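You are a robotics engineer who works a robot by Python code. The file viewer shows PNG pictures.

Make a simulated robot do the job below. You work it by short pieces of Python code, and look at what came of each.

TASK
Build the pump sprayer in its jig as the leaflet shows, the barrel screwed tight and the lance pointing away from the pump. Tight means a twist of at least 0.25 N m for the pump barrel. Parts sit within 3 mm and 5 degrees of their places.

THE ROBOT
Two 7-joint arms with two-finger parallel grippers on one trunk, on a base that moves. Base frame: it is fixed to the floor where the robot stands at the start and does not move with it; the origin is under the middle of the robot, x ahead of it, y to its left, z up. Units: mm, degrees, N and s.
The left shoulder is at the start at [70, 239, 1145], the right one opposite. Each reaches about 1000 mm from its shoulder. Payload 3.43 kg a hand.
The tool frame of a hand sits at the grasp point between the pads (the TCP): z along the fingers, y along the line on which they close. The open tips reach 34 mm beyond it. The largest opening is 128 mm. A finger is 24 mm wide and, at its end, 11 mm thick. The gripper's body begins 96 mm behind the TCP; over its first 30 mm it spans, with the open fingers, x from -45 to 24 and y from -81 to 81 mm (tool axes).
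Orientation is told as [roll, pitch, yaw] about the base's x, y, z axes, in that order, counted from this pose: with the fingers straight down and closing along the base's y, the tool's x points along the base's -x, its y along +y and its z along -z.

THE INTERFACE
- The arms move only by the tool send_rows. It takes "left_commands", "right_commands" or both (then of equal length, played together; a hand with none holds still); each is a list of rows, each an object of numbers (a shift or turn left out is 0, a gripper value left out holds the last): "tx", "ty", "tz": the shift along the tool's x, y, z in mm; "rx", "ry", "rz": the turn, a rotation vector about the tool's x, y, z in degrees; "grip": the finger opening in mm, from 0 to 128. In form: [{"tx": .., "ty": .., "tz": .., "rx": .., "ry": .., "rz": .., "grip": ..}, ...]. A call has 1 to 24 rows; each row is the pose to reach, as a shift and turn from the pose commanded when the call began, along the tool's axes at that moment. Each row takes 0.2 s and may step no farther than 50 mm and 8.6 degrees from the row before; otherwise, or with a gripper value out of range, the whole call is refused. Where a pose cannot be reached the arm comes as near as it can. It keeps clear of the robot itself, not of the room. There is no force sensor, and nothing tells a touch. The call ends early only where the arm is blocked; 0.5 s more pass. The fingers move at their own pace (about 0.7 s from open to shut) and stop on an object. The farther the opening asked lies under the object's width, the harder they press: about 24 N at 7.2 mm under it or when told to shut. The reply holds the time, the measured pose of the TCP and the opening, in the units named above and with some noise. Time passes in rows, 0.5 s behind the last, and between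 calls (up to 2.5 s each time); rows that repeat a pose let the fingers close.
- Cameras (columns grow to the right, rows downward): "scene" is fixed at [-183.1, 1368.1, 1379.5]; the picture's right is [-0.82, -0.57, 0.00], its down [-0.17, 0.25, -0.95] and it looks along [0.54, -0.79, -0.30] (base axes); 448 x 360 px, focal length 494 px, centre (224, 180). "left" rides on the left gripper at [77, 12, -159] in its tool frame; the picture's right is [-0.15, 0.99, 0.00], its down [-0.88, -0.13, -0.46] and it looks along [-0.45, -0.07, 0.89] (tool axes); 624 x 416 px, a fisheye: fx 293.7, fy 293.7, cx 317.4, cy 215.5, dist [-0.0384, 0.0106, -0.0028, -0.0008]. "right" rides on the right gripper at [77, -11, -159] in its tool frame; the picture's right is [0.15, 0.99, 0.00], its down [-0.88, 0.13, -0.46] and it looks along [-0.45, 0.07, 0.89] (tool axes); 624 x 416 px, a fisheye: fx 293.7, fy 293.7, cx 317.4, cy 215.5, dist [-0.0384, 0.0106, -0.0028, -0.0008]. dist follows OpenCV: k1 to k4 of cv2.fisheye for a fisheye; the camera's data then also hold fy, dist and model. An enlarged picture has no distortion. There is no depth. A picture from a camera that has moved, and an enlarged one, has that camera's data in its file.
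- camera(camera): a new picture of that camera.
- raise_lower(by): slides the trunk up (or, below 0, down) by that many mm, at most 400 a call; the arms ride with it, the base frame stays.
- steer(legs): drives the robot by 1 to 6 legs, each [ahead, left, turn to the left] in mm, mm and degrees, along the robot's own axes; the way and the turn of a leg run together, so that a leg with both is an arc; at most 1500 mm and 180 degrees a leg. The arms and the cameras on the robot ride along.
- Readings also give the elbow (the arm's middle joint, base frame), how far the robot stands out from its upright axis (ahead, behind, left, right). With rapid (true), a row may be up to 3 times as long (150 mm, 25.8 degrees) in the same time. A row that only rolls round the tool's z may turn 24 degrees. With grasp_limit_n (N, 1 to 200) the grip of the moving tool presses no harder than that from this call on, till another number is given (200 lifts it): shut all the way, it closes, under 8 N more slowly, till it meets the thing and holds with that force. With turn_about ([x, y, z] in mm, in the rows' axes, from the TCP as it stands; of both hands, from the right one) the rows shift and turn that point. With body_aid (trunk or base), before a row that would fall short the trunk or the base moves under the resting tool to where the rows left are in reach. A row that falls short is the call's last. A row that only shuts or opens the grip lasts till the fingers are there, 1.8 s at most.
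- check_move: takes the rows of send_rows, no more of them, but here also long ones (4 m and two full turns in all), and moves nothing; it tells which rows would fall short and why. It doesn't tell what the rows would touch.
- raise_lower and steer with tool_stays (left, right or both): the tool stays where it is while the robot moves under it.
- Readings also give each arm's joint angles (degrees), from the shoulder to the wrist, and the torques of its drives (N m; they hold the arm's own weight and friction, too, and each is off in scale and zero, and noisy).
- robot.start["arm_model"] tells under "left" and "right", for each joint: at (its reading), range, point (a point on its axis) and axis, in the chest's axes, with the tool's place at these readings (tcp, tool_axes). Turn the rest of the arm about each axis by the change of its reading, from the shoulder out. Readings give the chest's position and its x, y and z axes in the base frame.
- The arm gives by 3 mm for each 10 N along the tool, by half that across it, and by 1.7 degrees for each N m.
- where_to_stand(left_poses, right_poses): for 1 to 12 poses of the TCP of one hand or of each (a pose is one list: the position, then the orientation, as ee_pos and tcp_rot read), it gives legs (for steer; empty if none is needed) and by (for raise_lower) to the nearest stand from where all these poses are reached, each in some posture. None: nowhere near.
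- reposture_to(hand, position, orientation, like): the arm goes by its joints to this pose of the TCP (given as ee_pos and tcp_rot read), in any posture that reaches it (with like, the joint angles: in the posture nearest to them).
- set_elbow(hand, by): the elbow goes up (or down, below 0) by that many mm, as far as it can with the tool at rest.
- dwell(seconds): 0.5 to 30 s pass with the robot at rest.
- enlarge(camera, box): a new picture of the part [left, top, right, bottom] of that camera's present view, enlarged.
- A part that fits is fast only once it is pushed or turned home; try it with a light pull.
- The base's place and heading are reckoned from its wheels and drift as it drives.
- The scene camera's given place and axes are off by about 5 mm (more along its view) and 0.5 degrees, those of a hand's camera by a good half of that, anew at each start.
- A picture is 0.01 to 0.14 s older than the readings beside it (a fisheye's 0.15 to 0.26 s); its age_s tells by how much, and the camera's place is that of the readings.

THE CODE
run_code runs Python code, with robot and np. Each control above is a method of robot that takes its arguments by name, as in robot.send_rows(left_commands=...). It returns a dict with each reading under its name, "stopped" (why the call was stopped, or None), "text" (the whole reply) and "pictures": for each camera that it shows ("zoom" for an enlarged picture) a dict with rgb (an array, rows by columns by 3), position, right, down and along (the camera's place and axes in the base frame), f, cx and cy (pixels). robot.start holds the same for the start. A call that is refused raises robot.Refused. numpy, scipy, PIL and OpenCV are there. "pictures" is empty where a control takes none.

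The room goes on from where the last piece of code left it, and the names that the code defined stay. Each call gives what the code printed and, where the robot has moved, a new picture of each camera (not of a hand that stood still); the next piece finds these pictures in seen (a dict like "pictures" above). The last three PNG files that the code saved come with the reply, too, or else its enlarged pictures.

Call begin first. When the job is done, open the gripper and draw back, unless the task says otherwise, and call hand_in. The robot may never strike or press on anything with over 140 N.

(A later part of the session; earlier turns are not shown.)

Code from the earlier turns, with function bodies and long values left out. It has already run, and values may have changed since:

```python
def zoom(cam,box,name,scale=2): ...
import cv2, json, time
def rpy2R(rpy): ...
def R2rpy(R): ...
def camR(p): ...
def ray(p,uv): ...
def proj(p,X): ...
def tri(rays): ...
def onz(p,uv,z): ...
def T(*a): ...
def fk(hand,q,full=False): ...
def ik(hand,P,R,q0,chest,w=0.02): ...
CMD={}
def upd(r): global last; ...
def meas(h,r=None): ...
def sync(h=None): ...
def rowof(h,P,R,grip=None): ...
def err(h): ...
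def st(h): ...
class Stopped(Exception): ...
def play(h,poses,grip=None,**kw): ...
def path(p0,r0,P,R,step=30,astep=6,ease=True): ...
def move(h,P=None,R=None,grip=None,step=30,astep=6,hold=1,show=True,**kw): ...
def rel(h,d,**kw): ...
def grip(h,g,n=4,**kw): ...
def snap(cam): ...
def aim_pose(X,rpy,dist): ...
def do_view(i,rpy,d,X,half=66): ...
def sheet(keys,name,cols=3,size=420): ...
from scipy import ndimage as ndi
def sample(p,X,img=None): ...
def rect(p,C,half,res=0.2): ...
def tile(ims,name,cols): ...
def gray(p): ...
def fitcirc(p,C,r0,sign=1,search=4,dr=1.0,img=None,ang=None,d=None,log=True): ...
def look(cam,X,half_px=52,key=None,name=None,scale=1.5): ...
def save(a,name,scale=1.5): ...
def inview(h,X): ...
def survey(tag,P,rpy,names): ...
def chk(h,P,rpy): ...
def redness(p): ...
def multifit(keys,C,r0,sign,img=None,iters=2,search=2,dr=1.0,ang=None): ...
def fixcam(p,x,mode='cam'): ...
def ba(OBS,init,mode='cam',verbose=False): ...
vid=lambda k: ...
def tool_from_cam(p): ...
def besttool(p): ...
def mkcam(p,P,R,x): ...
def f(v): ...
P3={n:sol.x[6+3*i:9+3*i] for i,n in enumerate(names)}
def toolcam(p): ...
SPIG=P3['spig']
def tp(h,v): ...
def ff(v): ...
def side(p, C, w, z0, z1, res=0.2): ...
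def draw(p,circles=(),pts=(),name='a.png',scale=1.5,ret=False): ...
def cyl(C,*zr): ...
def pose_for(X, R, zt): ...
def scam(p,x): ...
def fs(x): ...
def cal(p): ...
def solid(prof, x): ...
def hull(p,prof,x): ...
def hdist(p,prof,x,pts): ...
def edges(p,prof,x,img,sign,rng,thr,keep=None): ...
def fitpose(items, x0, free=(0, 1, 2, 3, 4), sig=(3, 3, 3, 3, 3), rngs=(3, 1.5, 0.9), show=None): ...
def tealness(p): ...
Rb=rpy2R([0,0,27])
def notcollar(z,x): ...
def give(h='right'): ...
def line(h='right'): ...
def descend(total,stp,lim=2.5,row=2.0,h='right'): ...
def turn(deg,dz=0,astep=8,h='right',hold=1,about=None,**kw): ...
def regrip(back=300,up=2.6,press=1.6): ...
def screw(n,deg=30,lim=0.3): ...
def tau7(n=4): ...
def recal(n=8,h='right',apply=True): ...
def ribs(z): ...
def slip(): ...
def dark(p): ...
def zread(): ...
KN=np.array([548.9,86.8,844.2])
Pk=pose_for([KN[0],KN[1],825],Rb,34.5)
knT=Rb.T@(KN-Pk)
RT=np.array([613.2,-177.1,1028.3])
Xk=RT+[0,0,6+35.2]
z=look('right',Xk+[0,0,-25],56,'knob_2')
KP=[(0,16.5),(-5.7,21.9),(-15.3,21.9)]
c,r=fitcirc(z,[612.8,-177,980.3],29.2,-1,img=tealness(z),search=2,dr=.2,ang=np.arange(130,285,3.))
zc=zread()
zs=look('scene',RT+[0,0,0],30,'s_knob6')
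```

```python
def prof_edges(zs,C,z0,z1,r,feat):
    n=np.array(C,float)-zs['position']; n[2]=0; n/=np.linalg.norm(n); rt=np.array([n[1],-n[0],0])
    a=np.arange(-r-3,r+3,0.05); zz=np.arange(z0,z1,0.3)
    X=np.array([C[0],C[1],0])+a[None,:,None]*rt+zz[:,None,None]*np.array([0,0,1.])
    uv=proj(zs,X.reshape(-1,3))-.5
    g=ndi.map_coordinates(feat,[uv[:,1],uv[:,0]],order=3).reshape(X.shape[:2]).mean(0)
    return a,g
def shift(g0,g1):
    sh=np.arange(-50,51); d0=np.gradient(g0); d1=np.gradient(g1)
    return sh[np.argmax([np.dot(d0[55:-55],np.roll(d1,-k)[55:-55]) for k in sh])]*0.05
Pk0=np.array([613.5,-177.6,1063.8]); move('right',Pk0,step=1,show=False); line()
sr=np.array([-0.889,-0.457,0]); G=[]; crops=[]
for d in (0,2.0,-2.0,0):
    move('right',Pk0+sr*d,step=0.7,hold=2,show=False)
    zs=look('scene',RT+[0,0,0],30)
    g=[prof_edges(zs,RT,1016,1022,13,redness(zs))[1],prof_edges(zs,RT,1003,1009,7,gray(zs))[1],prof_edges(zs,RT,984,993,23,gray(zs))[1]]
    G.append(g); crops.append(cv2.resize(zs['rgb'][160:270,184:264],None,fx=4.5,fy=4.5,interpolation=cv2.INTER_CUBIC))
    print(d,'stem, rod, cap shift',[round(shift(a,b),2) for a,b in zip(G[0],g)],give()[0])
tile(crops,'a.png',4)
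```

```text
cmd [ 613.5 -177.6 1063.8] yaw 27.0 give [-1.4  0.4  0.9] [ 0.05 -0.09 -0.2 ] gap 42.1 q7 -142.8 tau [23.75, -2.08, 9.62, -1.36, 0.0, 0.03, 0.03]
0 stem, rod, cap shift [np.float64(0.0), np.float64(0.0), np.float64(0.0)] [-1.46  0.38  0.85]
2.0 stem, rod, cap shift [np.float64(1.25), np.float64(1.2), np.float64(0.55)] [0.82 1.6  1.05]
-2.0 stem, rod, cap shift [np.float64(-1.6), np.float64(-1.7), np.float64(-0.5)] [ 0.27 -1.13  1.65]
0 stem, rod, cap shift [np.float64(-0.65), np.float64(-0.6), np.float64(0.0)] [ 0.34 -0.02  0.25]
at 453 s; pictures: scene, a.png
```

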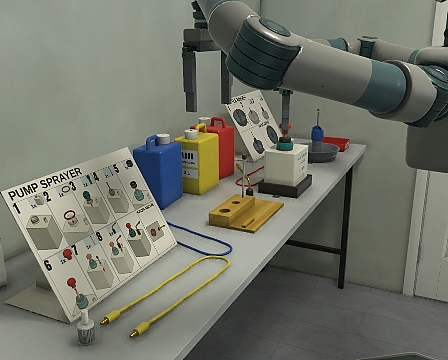

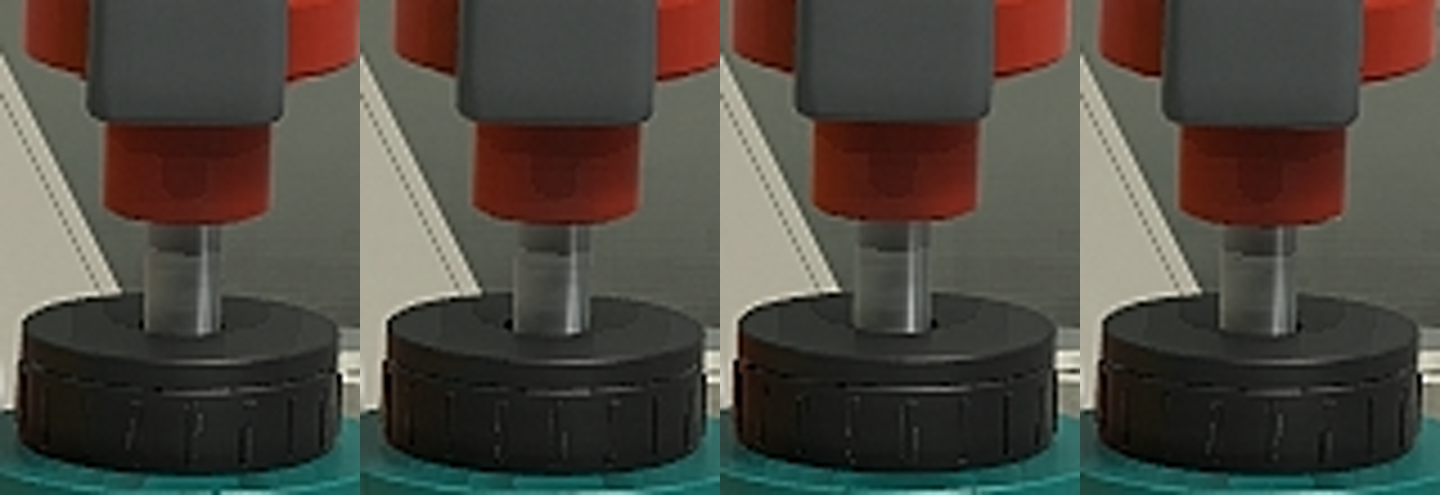

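```python
move('right',[613.3,-177.7,1060.5],step=1,show=False); line()
move('right',[613.3,-177.7,1062.5],step=1,show=False)
play('right',[CMD['right']]*4,62)
rel('right',[0,0,50],step=12,show=False); line()
recal(6,apply=False)
res=[]
for i,(P,yaw) in enumerate((([622,-250,1110],27),([622,-250,1110],-30))):
    move('right',P,[0,0,yaw],show=False,hold=3)
    z=look('right',SPIG,50,'sp%d'%i)
    c,r=fitcirc(z,SPIG,3.87,1,search=3,dr=.1); res.append(ray(z,proj(z,c)[0])); print(c,r)
print(tri(res))
zs=look('scene',RT+[0,0,-10],30,'s_knob7',name='c.png',scale=2.5)
TUBE=P3['tube'].copy()
Ru=rpy2R([0,0,-40])
move('right',pose_for([636,63,1085],Ru,34.5),Ru,grip=34,show=False)
move('right',pose_for([636,63,992],Ru,34.5),Ru,step=15,hold=3,show=False); line()
z=look('right',TUBE+[0,0,-40],52,'tube_1',name='a.png')
zs=look('scene',TUBE+[0,0,-65],32,'s_tube1',name='b.png',scale=2.5)
```

```text
cmd [ 613.3 -177.7 1060.5] yaw 27.0 give [0.3 0.4 3.1] [-0.09 -0.05 -0.2 ] gap 42.1 q7 -142.8 tau [20.87, -2.46, 7.84, -1.41, 0.03, -0.09, 0.02]
cmd [ 613.3 -177.7 1112.5] yaw 27.0 give [-0.3  1.7  0.8] [-0.09 -0.05 -0.2 ] gap 62.1 q7 -143.5 tau [23.7, -1.8, 9.65, -1.92, 0.17, 0.11, 0.06]
drift [-0.22  0.22  0.36] sd [0.8  0.72 0.67] rot [-0.19  0.01 -0.2 ]
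[ 623.18 -250.92  975.47] 3.917542494231421
[ 623.56 -250.84  975.47] 3.9167823873374386
(array([ 623.39, -250.87,  975.37]), [0.1874970593248636, 0.1874970593246289])
cmd [ 635.1   63.2 1026.5] yaw -40.0 give [2.5 0.6 1.1] [-0.28 -0.02 -0.1 ] gap 34.2 q7 -67.7 tau [26.35, -0.13, 9.23, -1.58, 0.17, -0.06, 0.01]
at 474 s; pictures: scene, right, c.png, a.png, b.png
```

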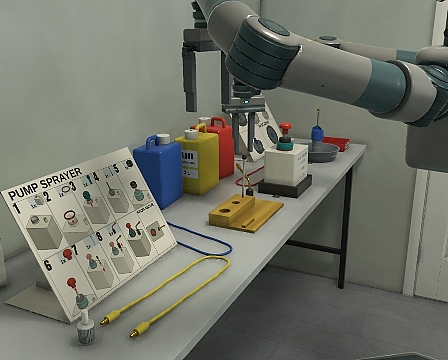

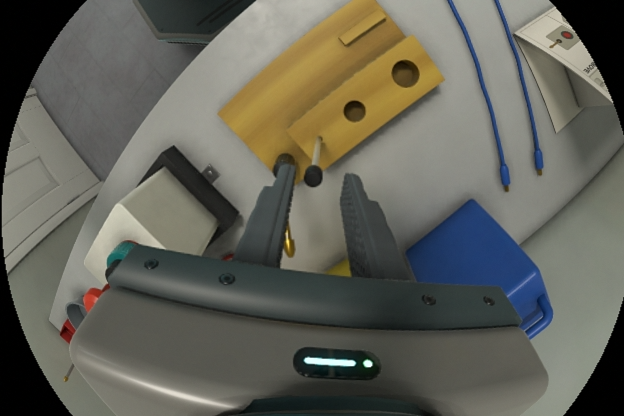

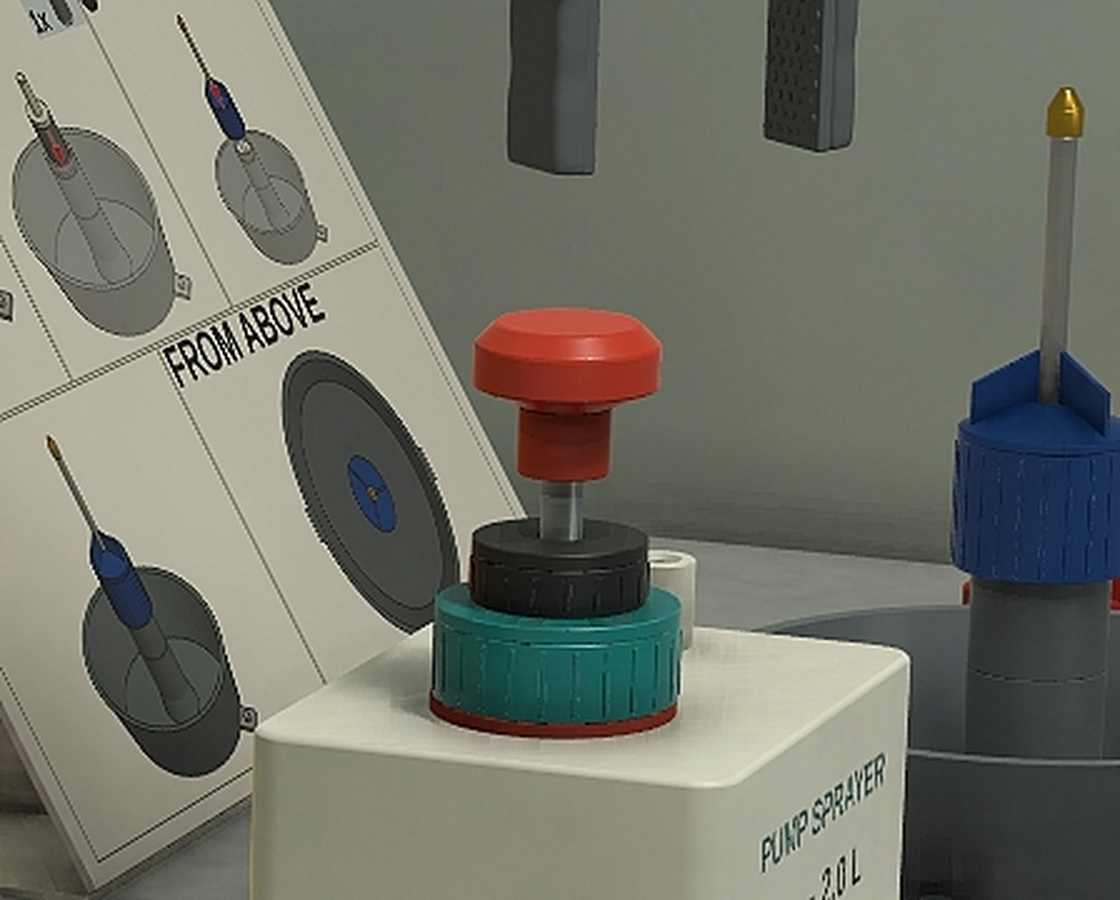

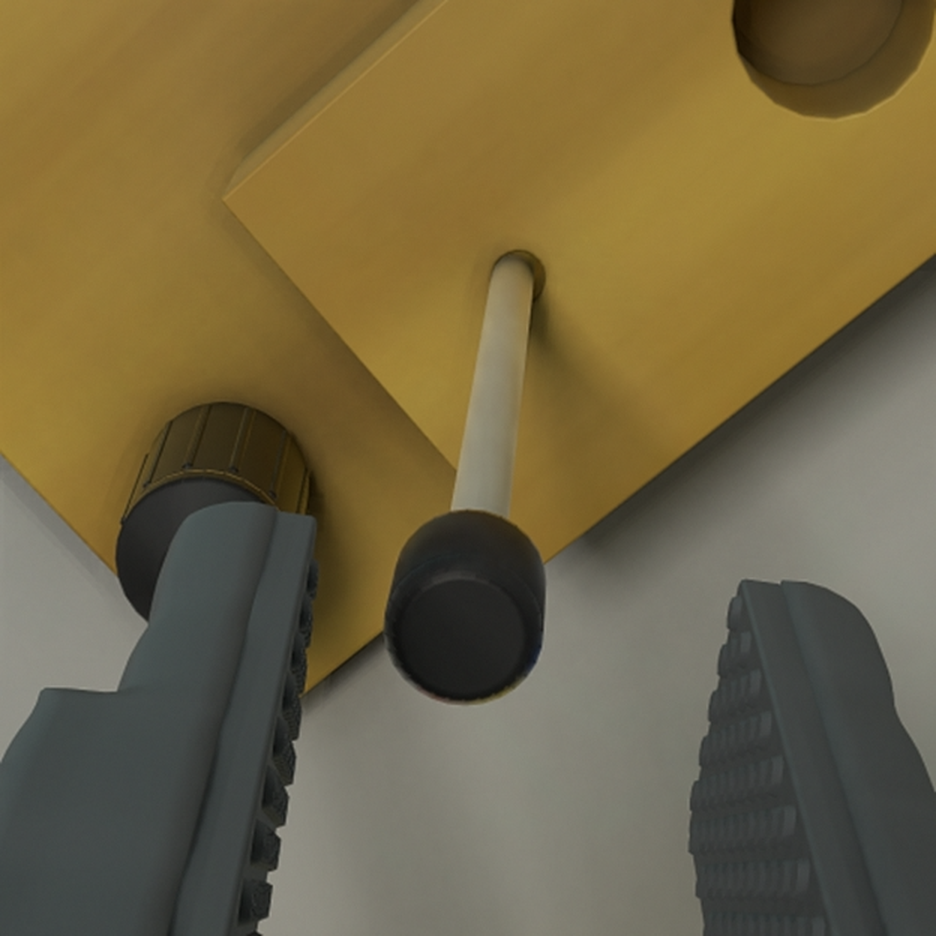

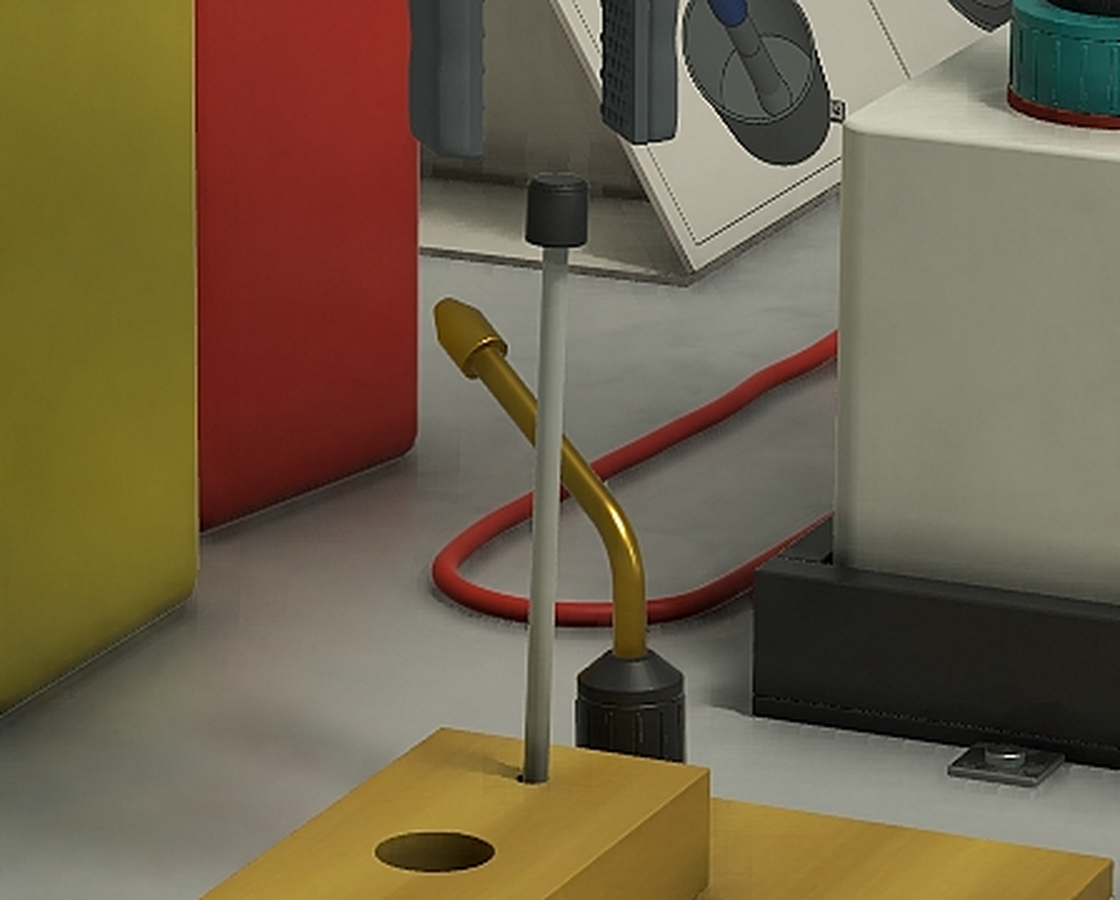

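```python
hole=onz(z,np.array([518,278])/1.5,839); head=onz(z,np.array([462,638])/1.5,982); print(hole,head)
fwd=np.array([np.cos(np.radians(-40)),np.sin(np.radians(-40)),0]); lat=np.array([-fwd[1],fwd[0],0])
TUB=head+lat*np.dot(hole-head,lat); TUB[2]=982; print(TUB)
Pu=pose_for([TUB[0],TUB[1],968.5],Ru,34.5)
move('right',Pu,Ru,step=6,hold=2,show=False); line()
play('right',[CMD['right']]*10,0,grasp_limit_n=6); line()
play('right',[CMD['right']]*4,0,grasp_limit_n=200); line()
zs=look('scene',TUBE+[0,0,-65],32,'s_tube2',name='c.png',scale=2)
rel('right',[0,0,15],step=3,show=False); line()
rel('right',[0,0,30],step=5,show=False); line()
tuT=Ru.T@(TUB-Pu)
z=look('right',TUBE+[0,0,-20],52,'tube_2',name='a.png')
zs=look('scene',TUBE+[0,0,-55],36,'s_tube3',name='b.png',scale=2.5)
```

```text
[636.88  64.05 839.  ] [634.31  59.48 982.  ]
[637.62  63.43 982.  ]
cmd [ 636.8   63.6 1003. ] yaw -40.0 give [1.8 2.1 0.3] [-0.28 -0.02 -0.1 ] gap 34.2 q7 -67.7 tau [26.07, -0.55, 9.18, -1.19, 0.1, -0.11, 0.08]
cmd [ 636.8   63.6 1003. ] yaw -40.0 give [-0.1 -0.1  0.8] [-0.26 -0.31 -0.2 ] gap 13.2 q7 -67.4 tau [26.43, -0.15, 9.3, -1.69, 0.11, -0.01, 0.03]
cmd [ 636.8   63.6 1003. ] yaw -40.0 give [-0.  -0.   0.7] [-0.14 -0.01 -0.1 ] gap 12.7 q7 -67.5 tau [27.15, 0.39, 9.23, -1.18, 0.11, -0.06, 0.06]
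cmd [ 636.8   63.6 1018. ] yaw -40.0 give [0.7 1.2 0.8] [-0.14 -0.01 -0.1 ] gap 12.7 q7 -67.7 tau [26.85, 0.81, 9.31, -1.67, 0.11, 0.0, 0.09]
cmd [ 636.8   63.6 1048. ] yaw -40.0 give [ 1.8  0.5 -0.9] [-0.06 -0.08 -0.2 ] gap 12.7 q7 -68.0 tau [26.91, 0.7, 9.94, -2.15, 0.22, 0.01, 0.01]
at 484 s; pictures: scene, right, c.png, a.png, b.png
```

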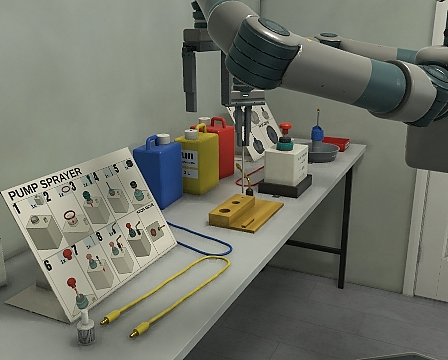

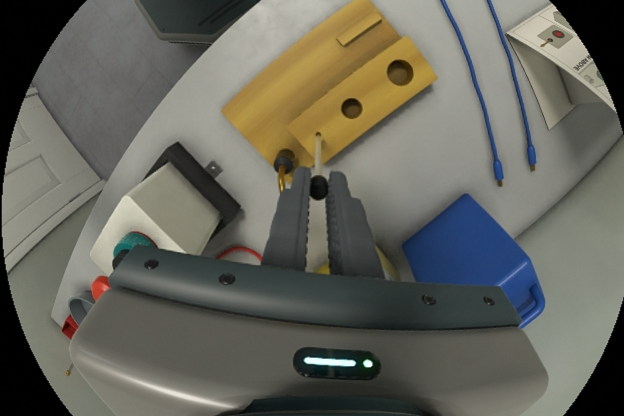

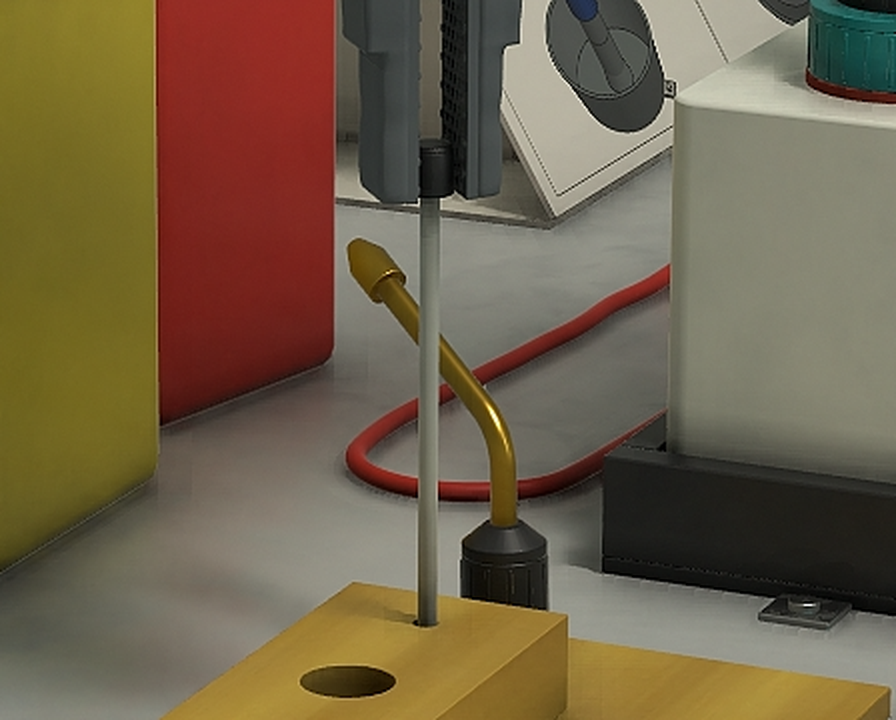

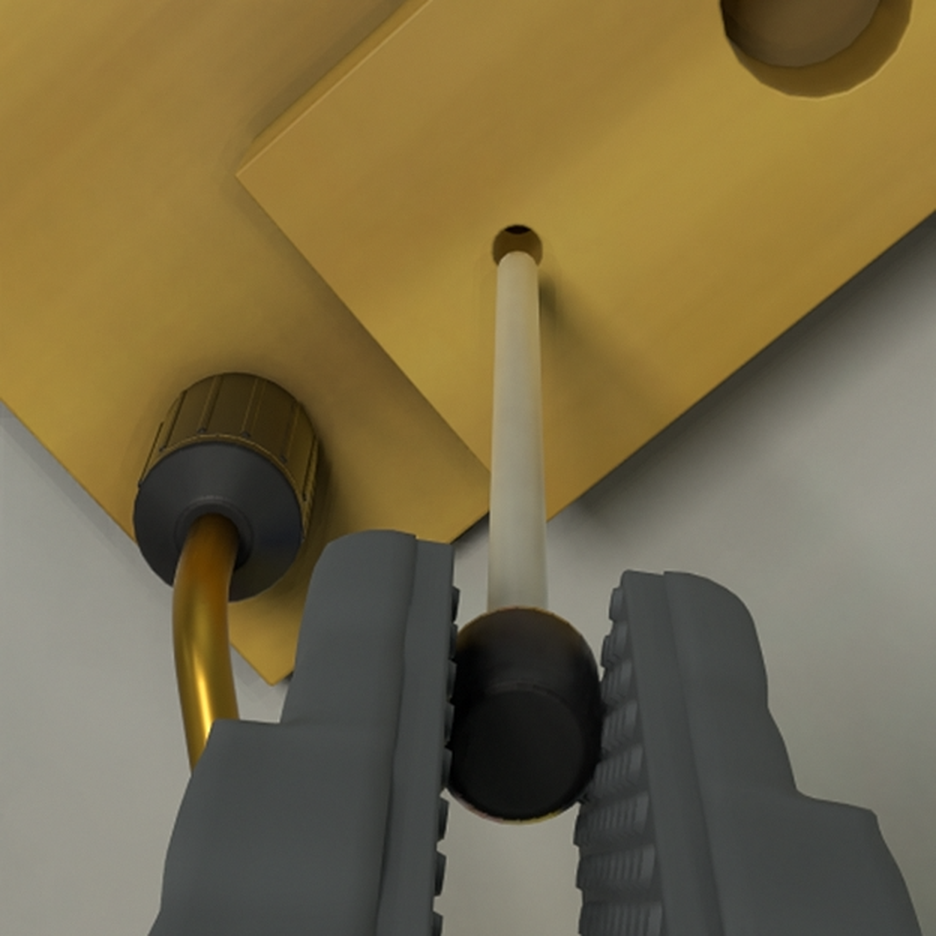

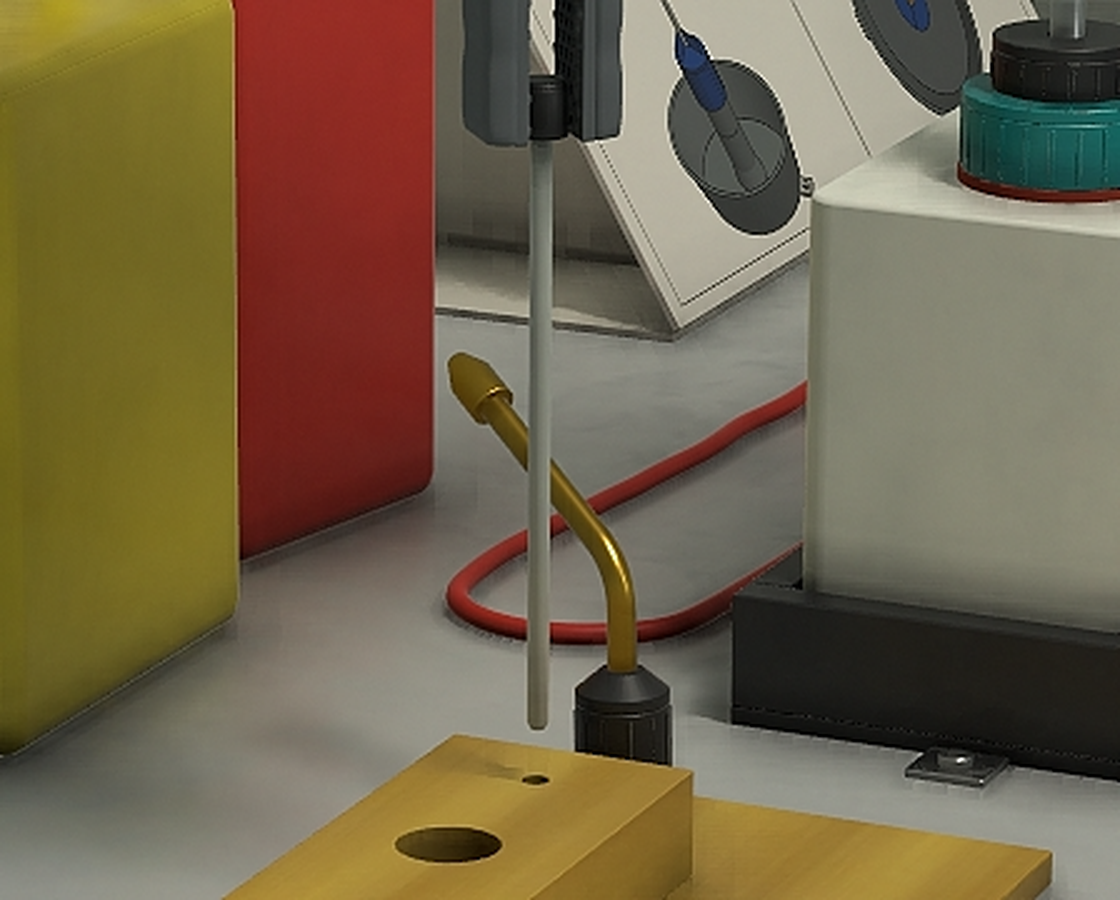

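```python
SP=np.array([623.4,-250.85,975.4]); STOP=977.2
move('right',[630,60,1225],show=False)
move('right',[550,-90,1225],Rb,show=False)
move('right',[555,-251,1225],show=False)
Xu=np.array([SP[0],SP[1],STOP+8+173.5])
move('right',Xu-Rb@tuT+[0,0,35],show=False,step=20)
move('right',Xu-Rb@tuT,step=10,hold=3,show=False); line()
z=look('right',SP+[0,0,10],50,'tube_3')
zs=look('scene',SP+[0,0,15],30,'s_tube4')
save(np.ascontiguousarray(z['rgb'][160:464,160:464]),'a.png',3)
save(np.ascontiguousarray(zs['rgb'][90:270,112:336]),'b.png',5)
```

```text
cmd [ 622.9 -251.6 1179.7] yaw 27.0 give [-0.  -0.7  1.6] [-0.04 -0.13 -0.1 ] gap 12.7 q7 -153.4 tau [22.73, -3.67, 9.32, -2.4, 0.14, 0.0, 0.0]
at 495 s; pictures: scene, right, a.png, b.png
```

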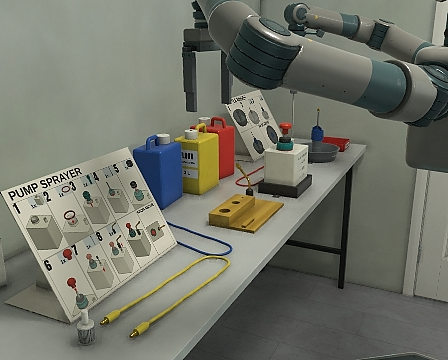

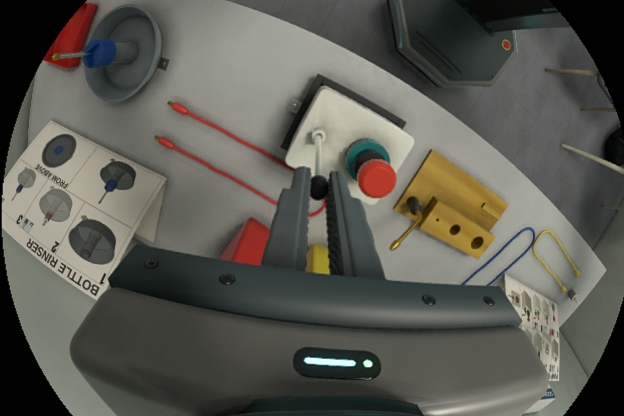

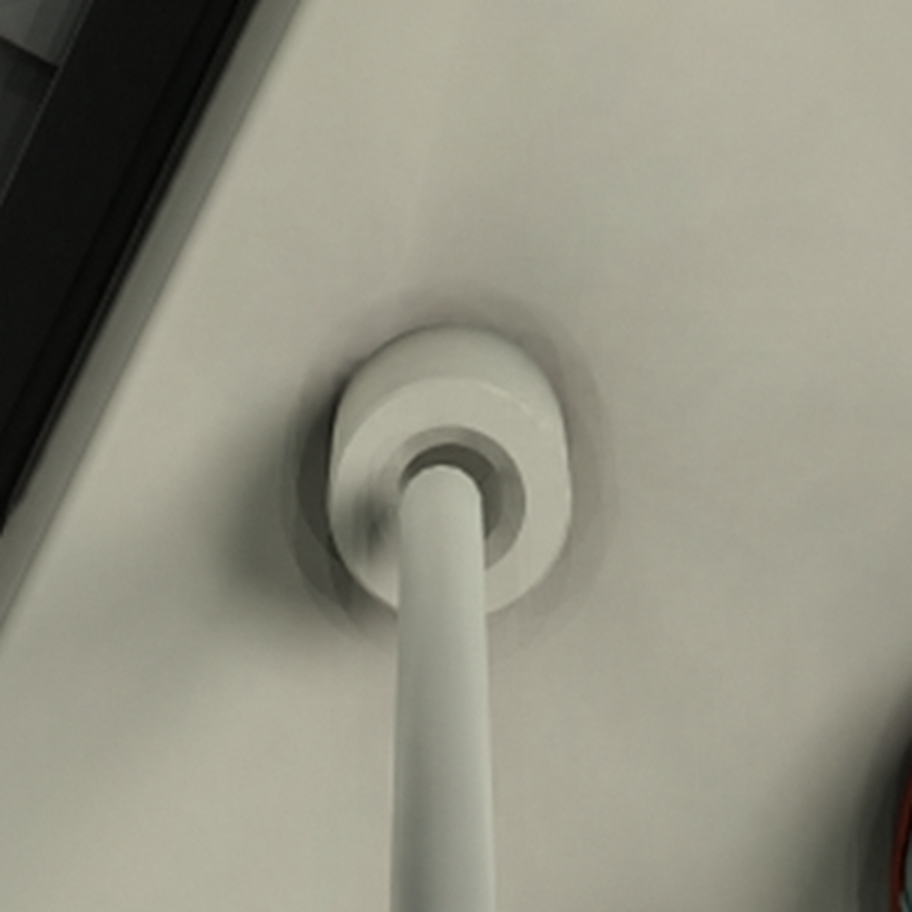

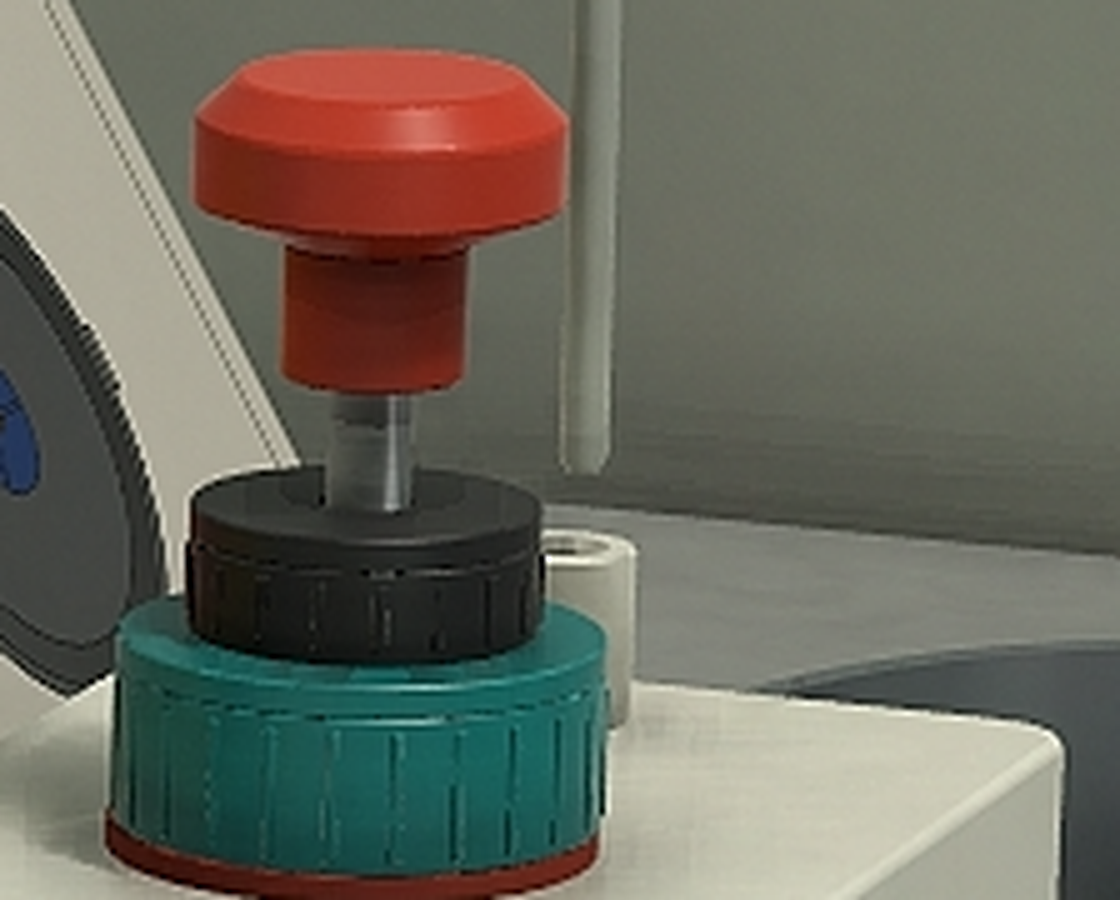

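```python
rel('right',[1.55,1.5,-7],step=2,hold=2,show=False); line()
z=look('right',SP+[0,0,10],50,'tube_4')
zs=look('scene',SP+[0,0,15],30,'s_tube5')
save(np.ascontiguousarray(z['rgb'][160:464,160:464]),'a.png',3)
save(np.ascontiguousarray(zs['rgb'][90:270,112:336]),'b.png',5)
```

```text
cmd [ 624.4 -250.1 1172.7] yaw 27.0 give [0.2 0.3 0.7] [-0.04 -0.13 -0.1 ] gap 12.7 q7 -153.4 tau [22.29, -3.87, 9.5, -2.59, 0.05, -0.02, 0.0]
at 497 s; pictures: scene, right, a.png, b.png
```

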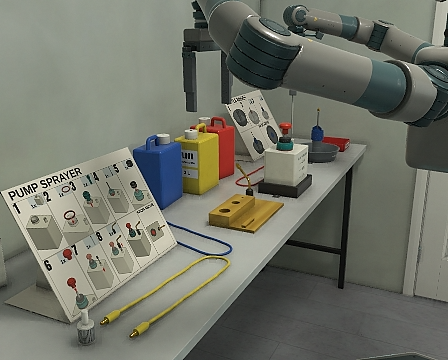

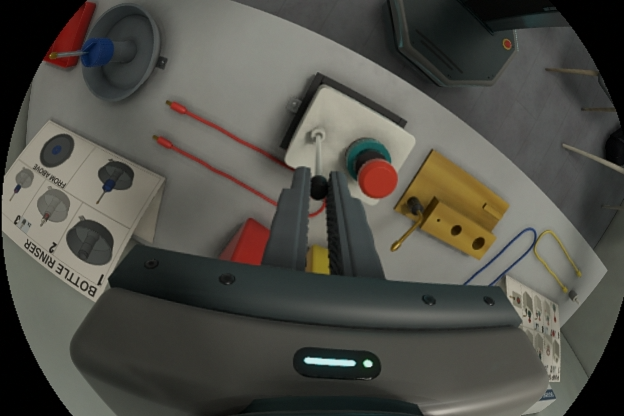

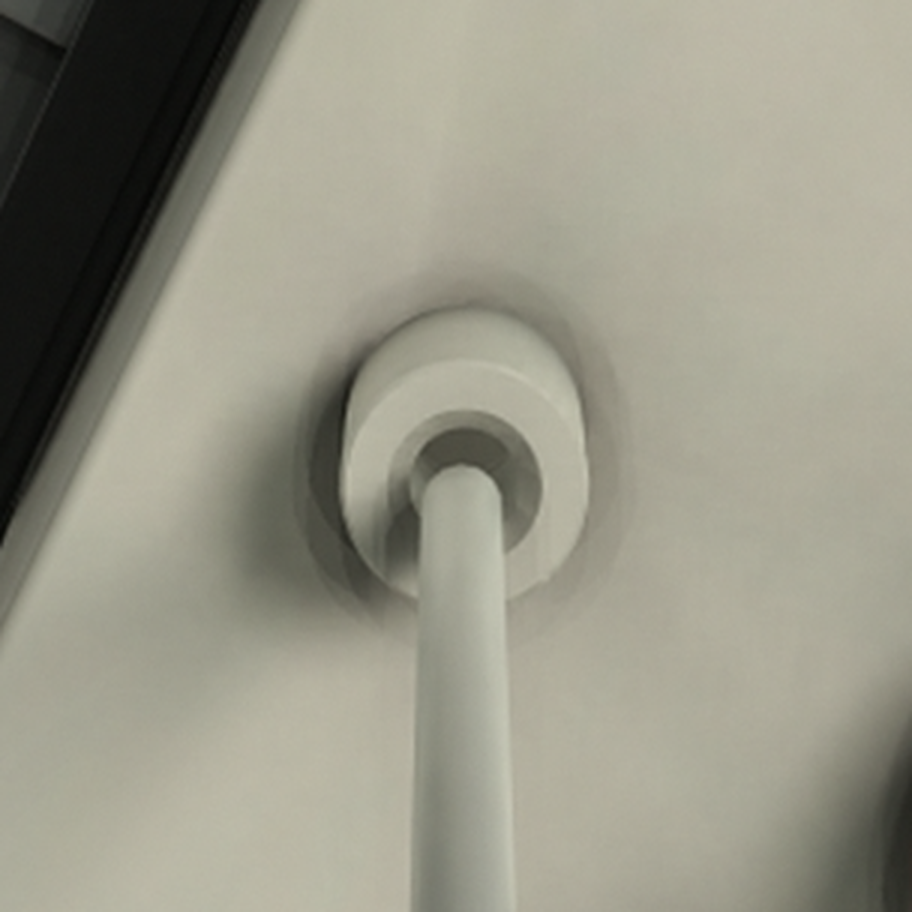

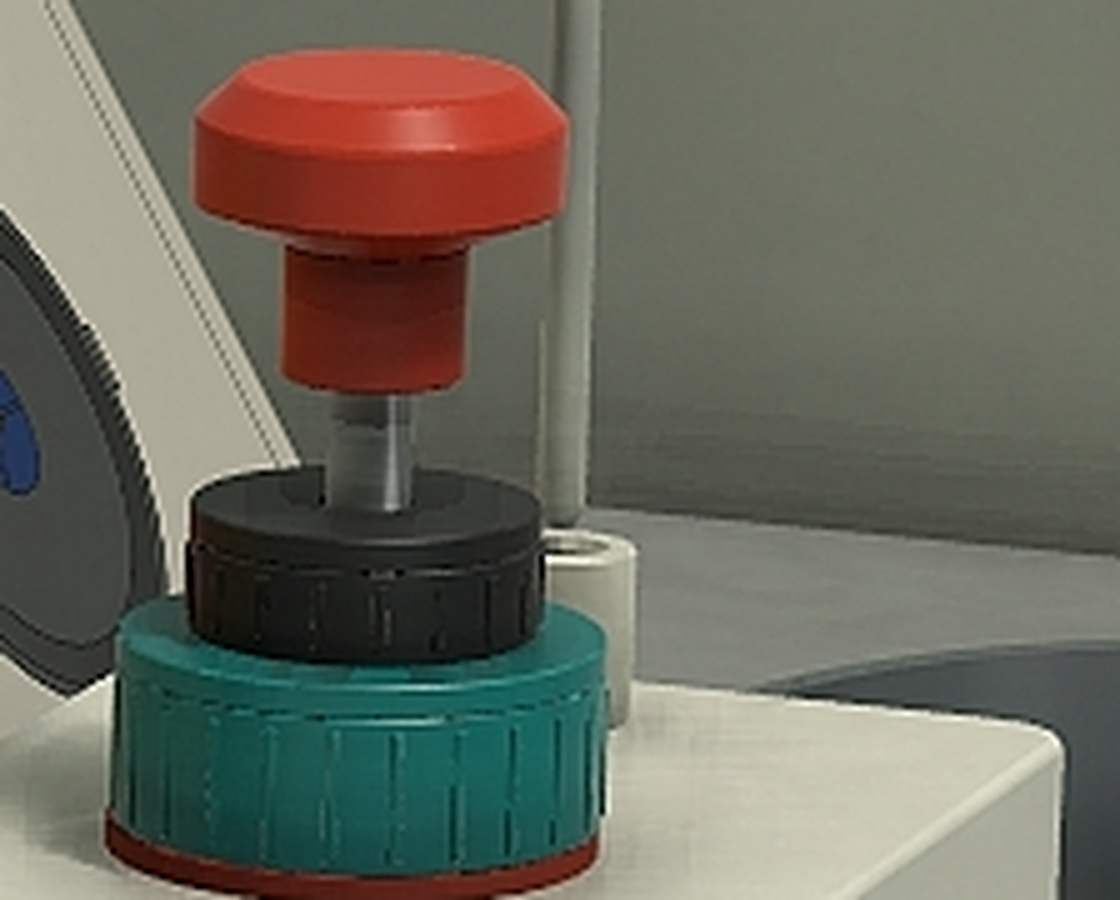

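```python
rel('right',[-0.6,-0.15,0],show=False)
ok=descend(15,5,lim=2.6,row=1.5)
z=look('right',SP+[0,0,10],50,'tube_5'); save(np.ascontiguousarray(z['rgb'][160:464,160:464]),'c.png',2)
if ok:
    for i in range(7):
        rel('right',[-0.05,-0.09,-19],step=5,show=False); dp,dr=line()
        if dp[2]>2.6: break
z=look('right',SP+[0,0,10],50,'tube_6',name='a.png')
zs=look('scene',SP+[0,0,15],30,'s_tube6')
save(np.ascontiguousarray(zs['rgb'][90:270,112:336]),'b.png',5)
```

```text
cmd [ 623.8 -250.2 1167.7] yaw 27.0 give [1.5 0.2 1.1] [-0.09 -0.05 -0.1 ] gap 12.7 q7 -153.2 tau [22.71, -4.11, 9.28, -2.6, -0.01, -0.1, 0.02]
cmd [ 623.8 -250.2 1162.7] yaw 27.0 give [-0.1  0.   0.3] [-0.09 -0.05 -0.1 ] gap 12.7 q7 -152.9 tau [22.32, -3.37, 9.27, -2.33, 0.01, -0.05, -0.07]
cmd [ 623.8 -250.2 1157.7] yaw 27.0 give [0.9 0.6 1.3] [-0.09 -0.05 -0.1 ] gap 12.7 q7 -152.9 tau [22.79, -4.06, 9.41, -1.86, 0.05, -0.05, 0.08]
cmd [ 623.8 -250.3 1138.7] yaw 27.0 give [0.5 0.2 0.3] [-0.09 -0.05 -0.1 ] gap 12.7 q7 -152.5 tau [22.53, -3.61, 9.43, -2.19, 0.03, -0.04, -0.02]
cmd [ 623.7 -250.4 1119.7] yaw 27.0 give [0.5 0.6 0.6] [-0.09 -0.05 -0.1 ] gap 12.7 q7 -152.2 tau [22.3, -2.7, 9.53, -1.55, 0.0, -0.11, 0.01]
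cmd [ 623.7 -250.5 1100.7] yaw 27.0 give [ 1.5 -0.1  0.5] [-0.04 -0.13 -0.1 ] gap 12.7 q7 -151.9 tau [22.72, -2.37, 9.71, -1.53, 0.04, -0.09, 0.06]
cmd [ 623.6 -250.6 1081.7] yaw 27.0 give [-0.1  0.6 -0.1] [-0.09 -0.05 -0.1 ] gap 12.7 q7 -151.7 tau [23.33, -3.33, 9.87, -2.13, 0.21, -0.06, 0.01]
cmd [ 623.6 -250.7 1062.7] yaw 27.0 give [ 0.1 -0.4  1.5] [-0.04 -0.13 -0.1 ] gap 12.7 q7 -151.5 tau [22.26, -2.43, 9.8, -1.6, -0.01, -0.09, 0.0]
cmd [ 623.5 -250.8 1043.7] yaw 27.0 give [-0.3  0.1  2.2] [-0.09 -0.05 -0.1 ] gap 12.7 q7 -151.2 tau [22.42, -1.47, 9.94, -1.12, 0.04, 0.01, 0.04]
cmd [ 623.5 -250.8 1024.7] yaw 27.0 give [-0.6 -0.7  0. ] [-0.09 -0.05 -0.1 ] gap 12.7 q7 -151.2 tau [22.7, -1.78, 9.55, -1.33, -0.03, -0.13, 0.02]
at 513 s; pictures: scene, right, c.png, a.png, b.png
```

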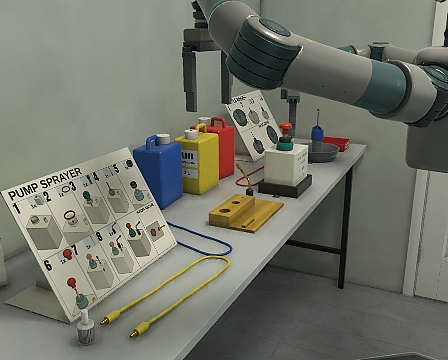

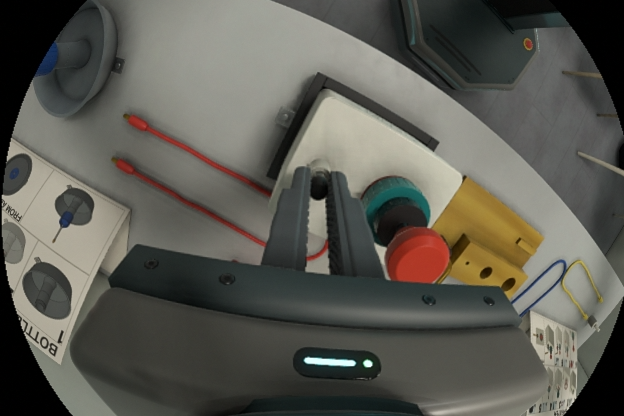

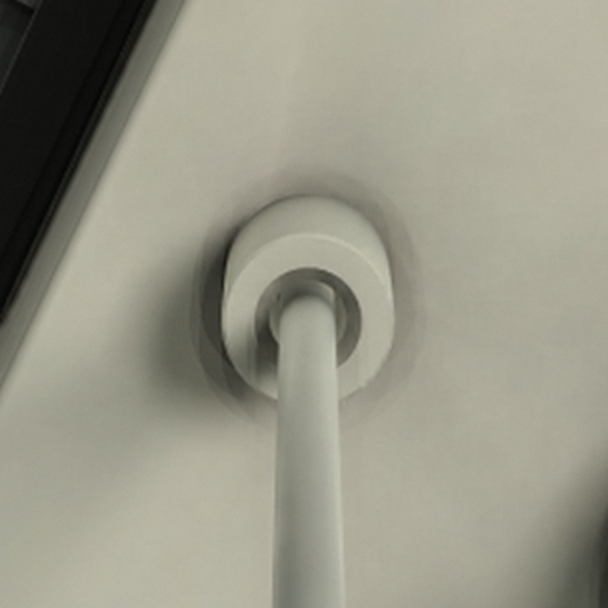

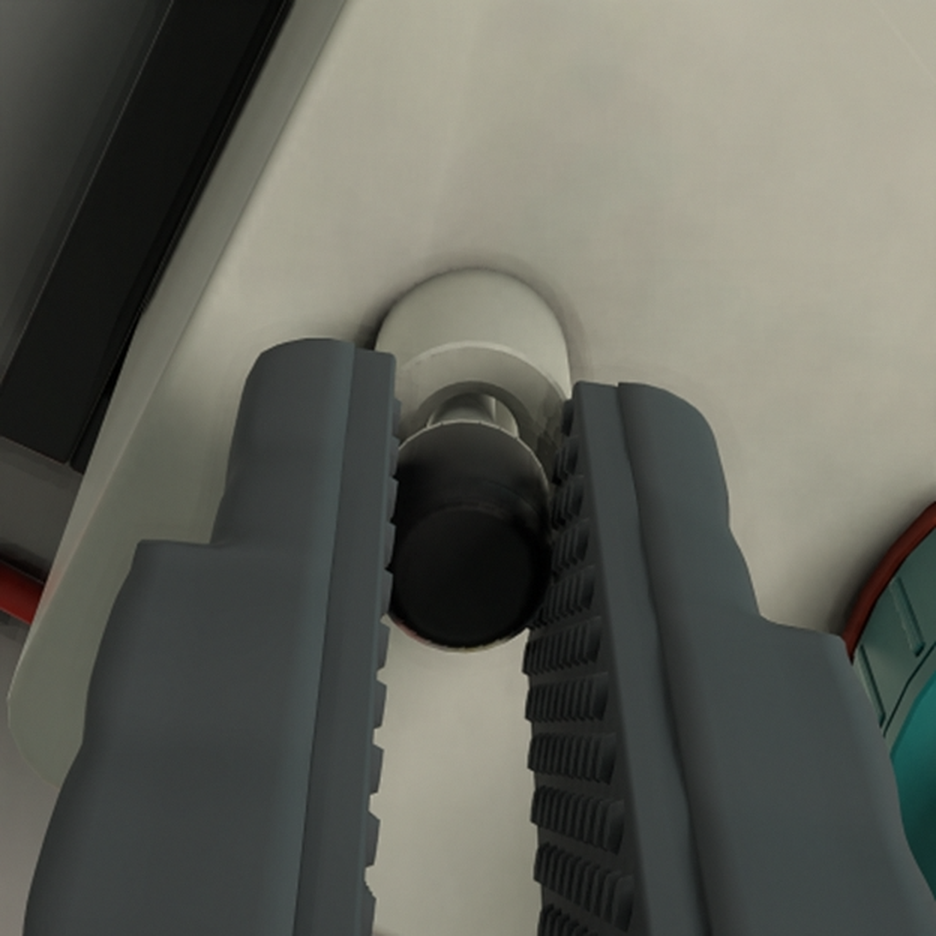

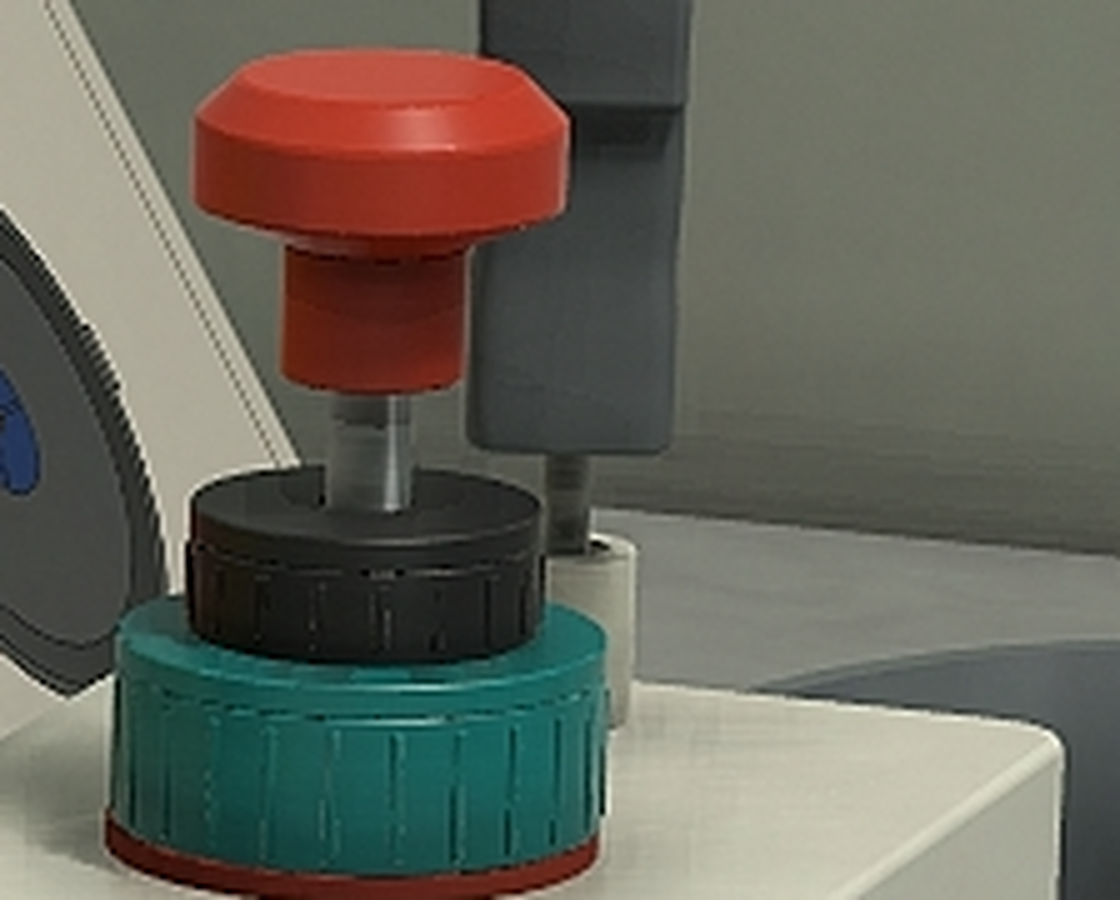

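```python
rel('right',[-0.3,0.55,0],show=False)
ok=descend(8,4,lim=3,row=2)
ok=descend(12,1.5,lim=3.2,row=1)
for i in range(3):
    rel('right',[0,0,-1.2],step=1,show=False); line(); print('   z',round(zread(),1))
z=look('right',SP+[0,0,10],50,'tube_7',name='a.png')
zs=look('scene',SP+[0,0,15],30,'s_tube7')
save(np.ascontiguousarray(zs['rgb'][90:270,112:336]),'b.png',5)
```

```text
cmd [ 623.2 -250.3 1020.7] yaw 27.0 give [ 2.1 -0.4  1.1] [-0.04 -0.13 -0.1 ] gap 12.7 q7 -151.1 tau [22.61, -2.0, 9.78, -1.2, 0.02, -0.1, 0.01]
cmd [ 623.2 -250.3 1016.7] yaw 27.0 give [0.5 0.3 1. ] [-0.04 -0.13 -0.1 ] gap 12.7 q7 -151.1 tau [22.45, -2.05, 9.98, -1.37, 0.04, -0.07, 0.08]
cmd [ 623.2 -250.3 1015.2] yaw 27.0 give [ 0.8 -0.8 -0.6] [-0.04 -0.13 -0.1 ] gap 12.7 q7 -151.0 tau [22.7, -2.02, 10.09, -1.12, 0.18, 0.07, 0.0]
cmd [ 623.2 -250.3 1013.7] yaw 27.0 give [ 1.4 -1.4  1.1] [-0.04 -0.13 -0.1 ] gap 12.7 q7 -151.0 tau [22.3, -2.1, 10.02, -0.52, 0.0, -0.09, 0.02]
cmd [ 623.2 -250.3 1012.2] yaw 27.0 give [ 0.4 -1.9  1.3] [-0.04 -0.13 -0.1 ] gap 12.7 q7 -151.0 tau [22.42, -1.2, 10.17, -0.8, 0.06, -0.02, 0.06]
cmd [ 623.2 -250.3 1010.7] yaw 27.0 give [0.3 0.6 0.8] [-0.04 -0.13 -0.1 ] gap 12.7 q7 -150.9 tau [22.62, -1.88, 9.7, -0.74, 0.03, -0.08, 0.06]
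cmd [ 623.2 -250.3 1009.2] yaw 27.0 give [ 0.2 -0.5  1.7] [-0.04 -0.13 -0.1 ] gap 12.7 q7 -150.9 tau [21.15, -2.54, 9.06, -0.79, 0.15, -0.1, 0.04]
cmd [ 623.2 -250.3 1007.7] yaw 27.0 give [ 0.1 -0.5  3.2] [ 0.   -0.22 -0.1 ] gap 12.7 q7 -150.9 tau [19.35, -1.44, 7.68, -0.4, 0.31, 0.06, 0.0]
contact
cmd [ 623.2 -250.3 1006.5] yaw 27.0 give [ 0.1 -0.5  4.4] [ 0.   -0.22 -0.1 ] gap 12.7 q7 -150.9 tau [18.11, -1.74, 6.74, -0.35, 0.32, 0.01, 0.07]
   z 1010.9
cmd [ 623.2 -250.3 1005.3] yaw 27.0 give [ 0.1 -0.5  5.6] [ 0.05 -0.31 -0.1 ] gap 12.7 q7 -151.0 tau [17.28, -2.3, 6.28, -0.81, 0.29, -0.01, 0.04]
   z 1010.9
cmd [ 623.2 -250.3 1004.1] yaw 27.0 give [-0.  -0.5  6.7] [ 0.05 -0.31 -0.1 ] gap 12.7 q7 -151.0 tau [14.81, -2.47, 4.57, -0.4, 0.23, -0.1, -0.06]
   z 1010.8
at 521 s; pictures: scene, right, a.png, b.png
```

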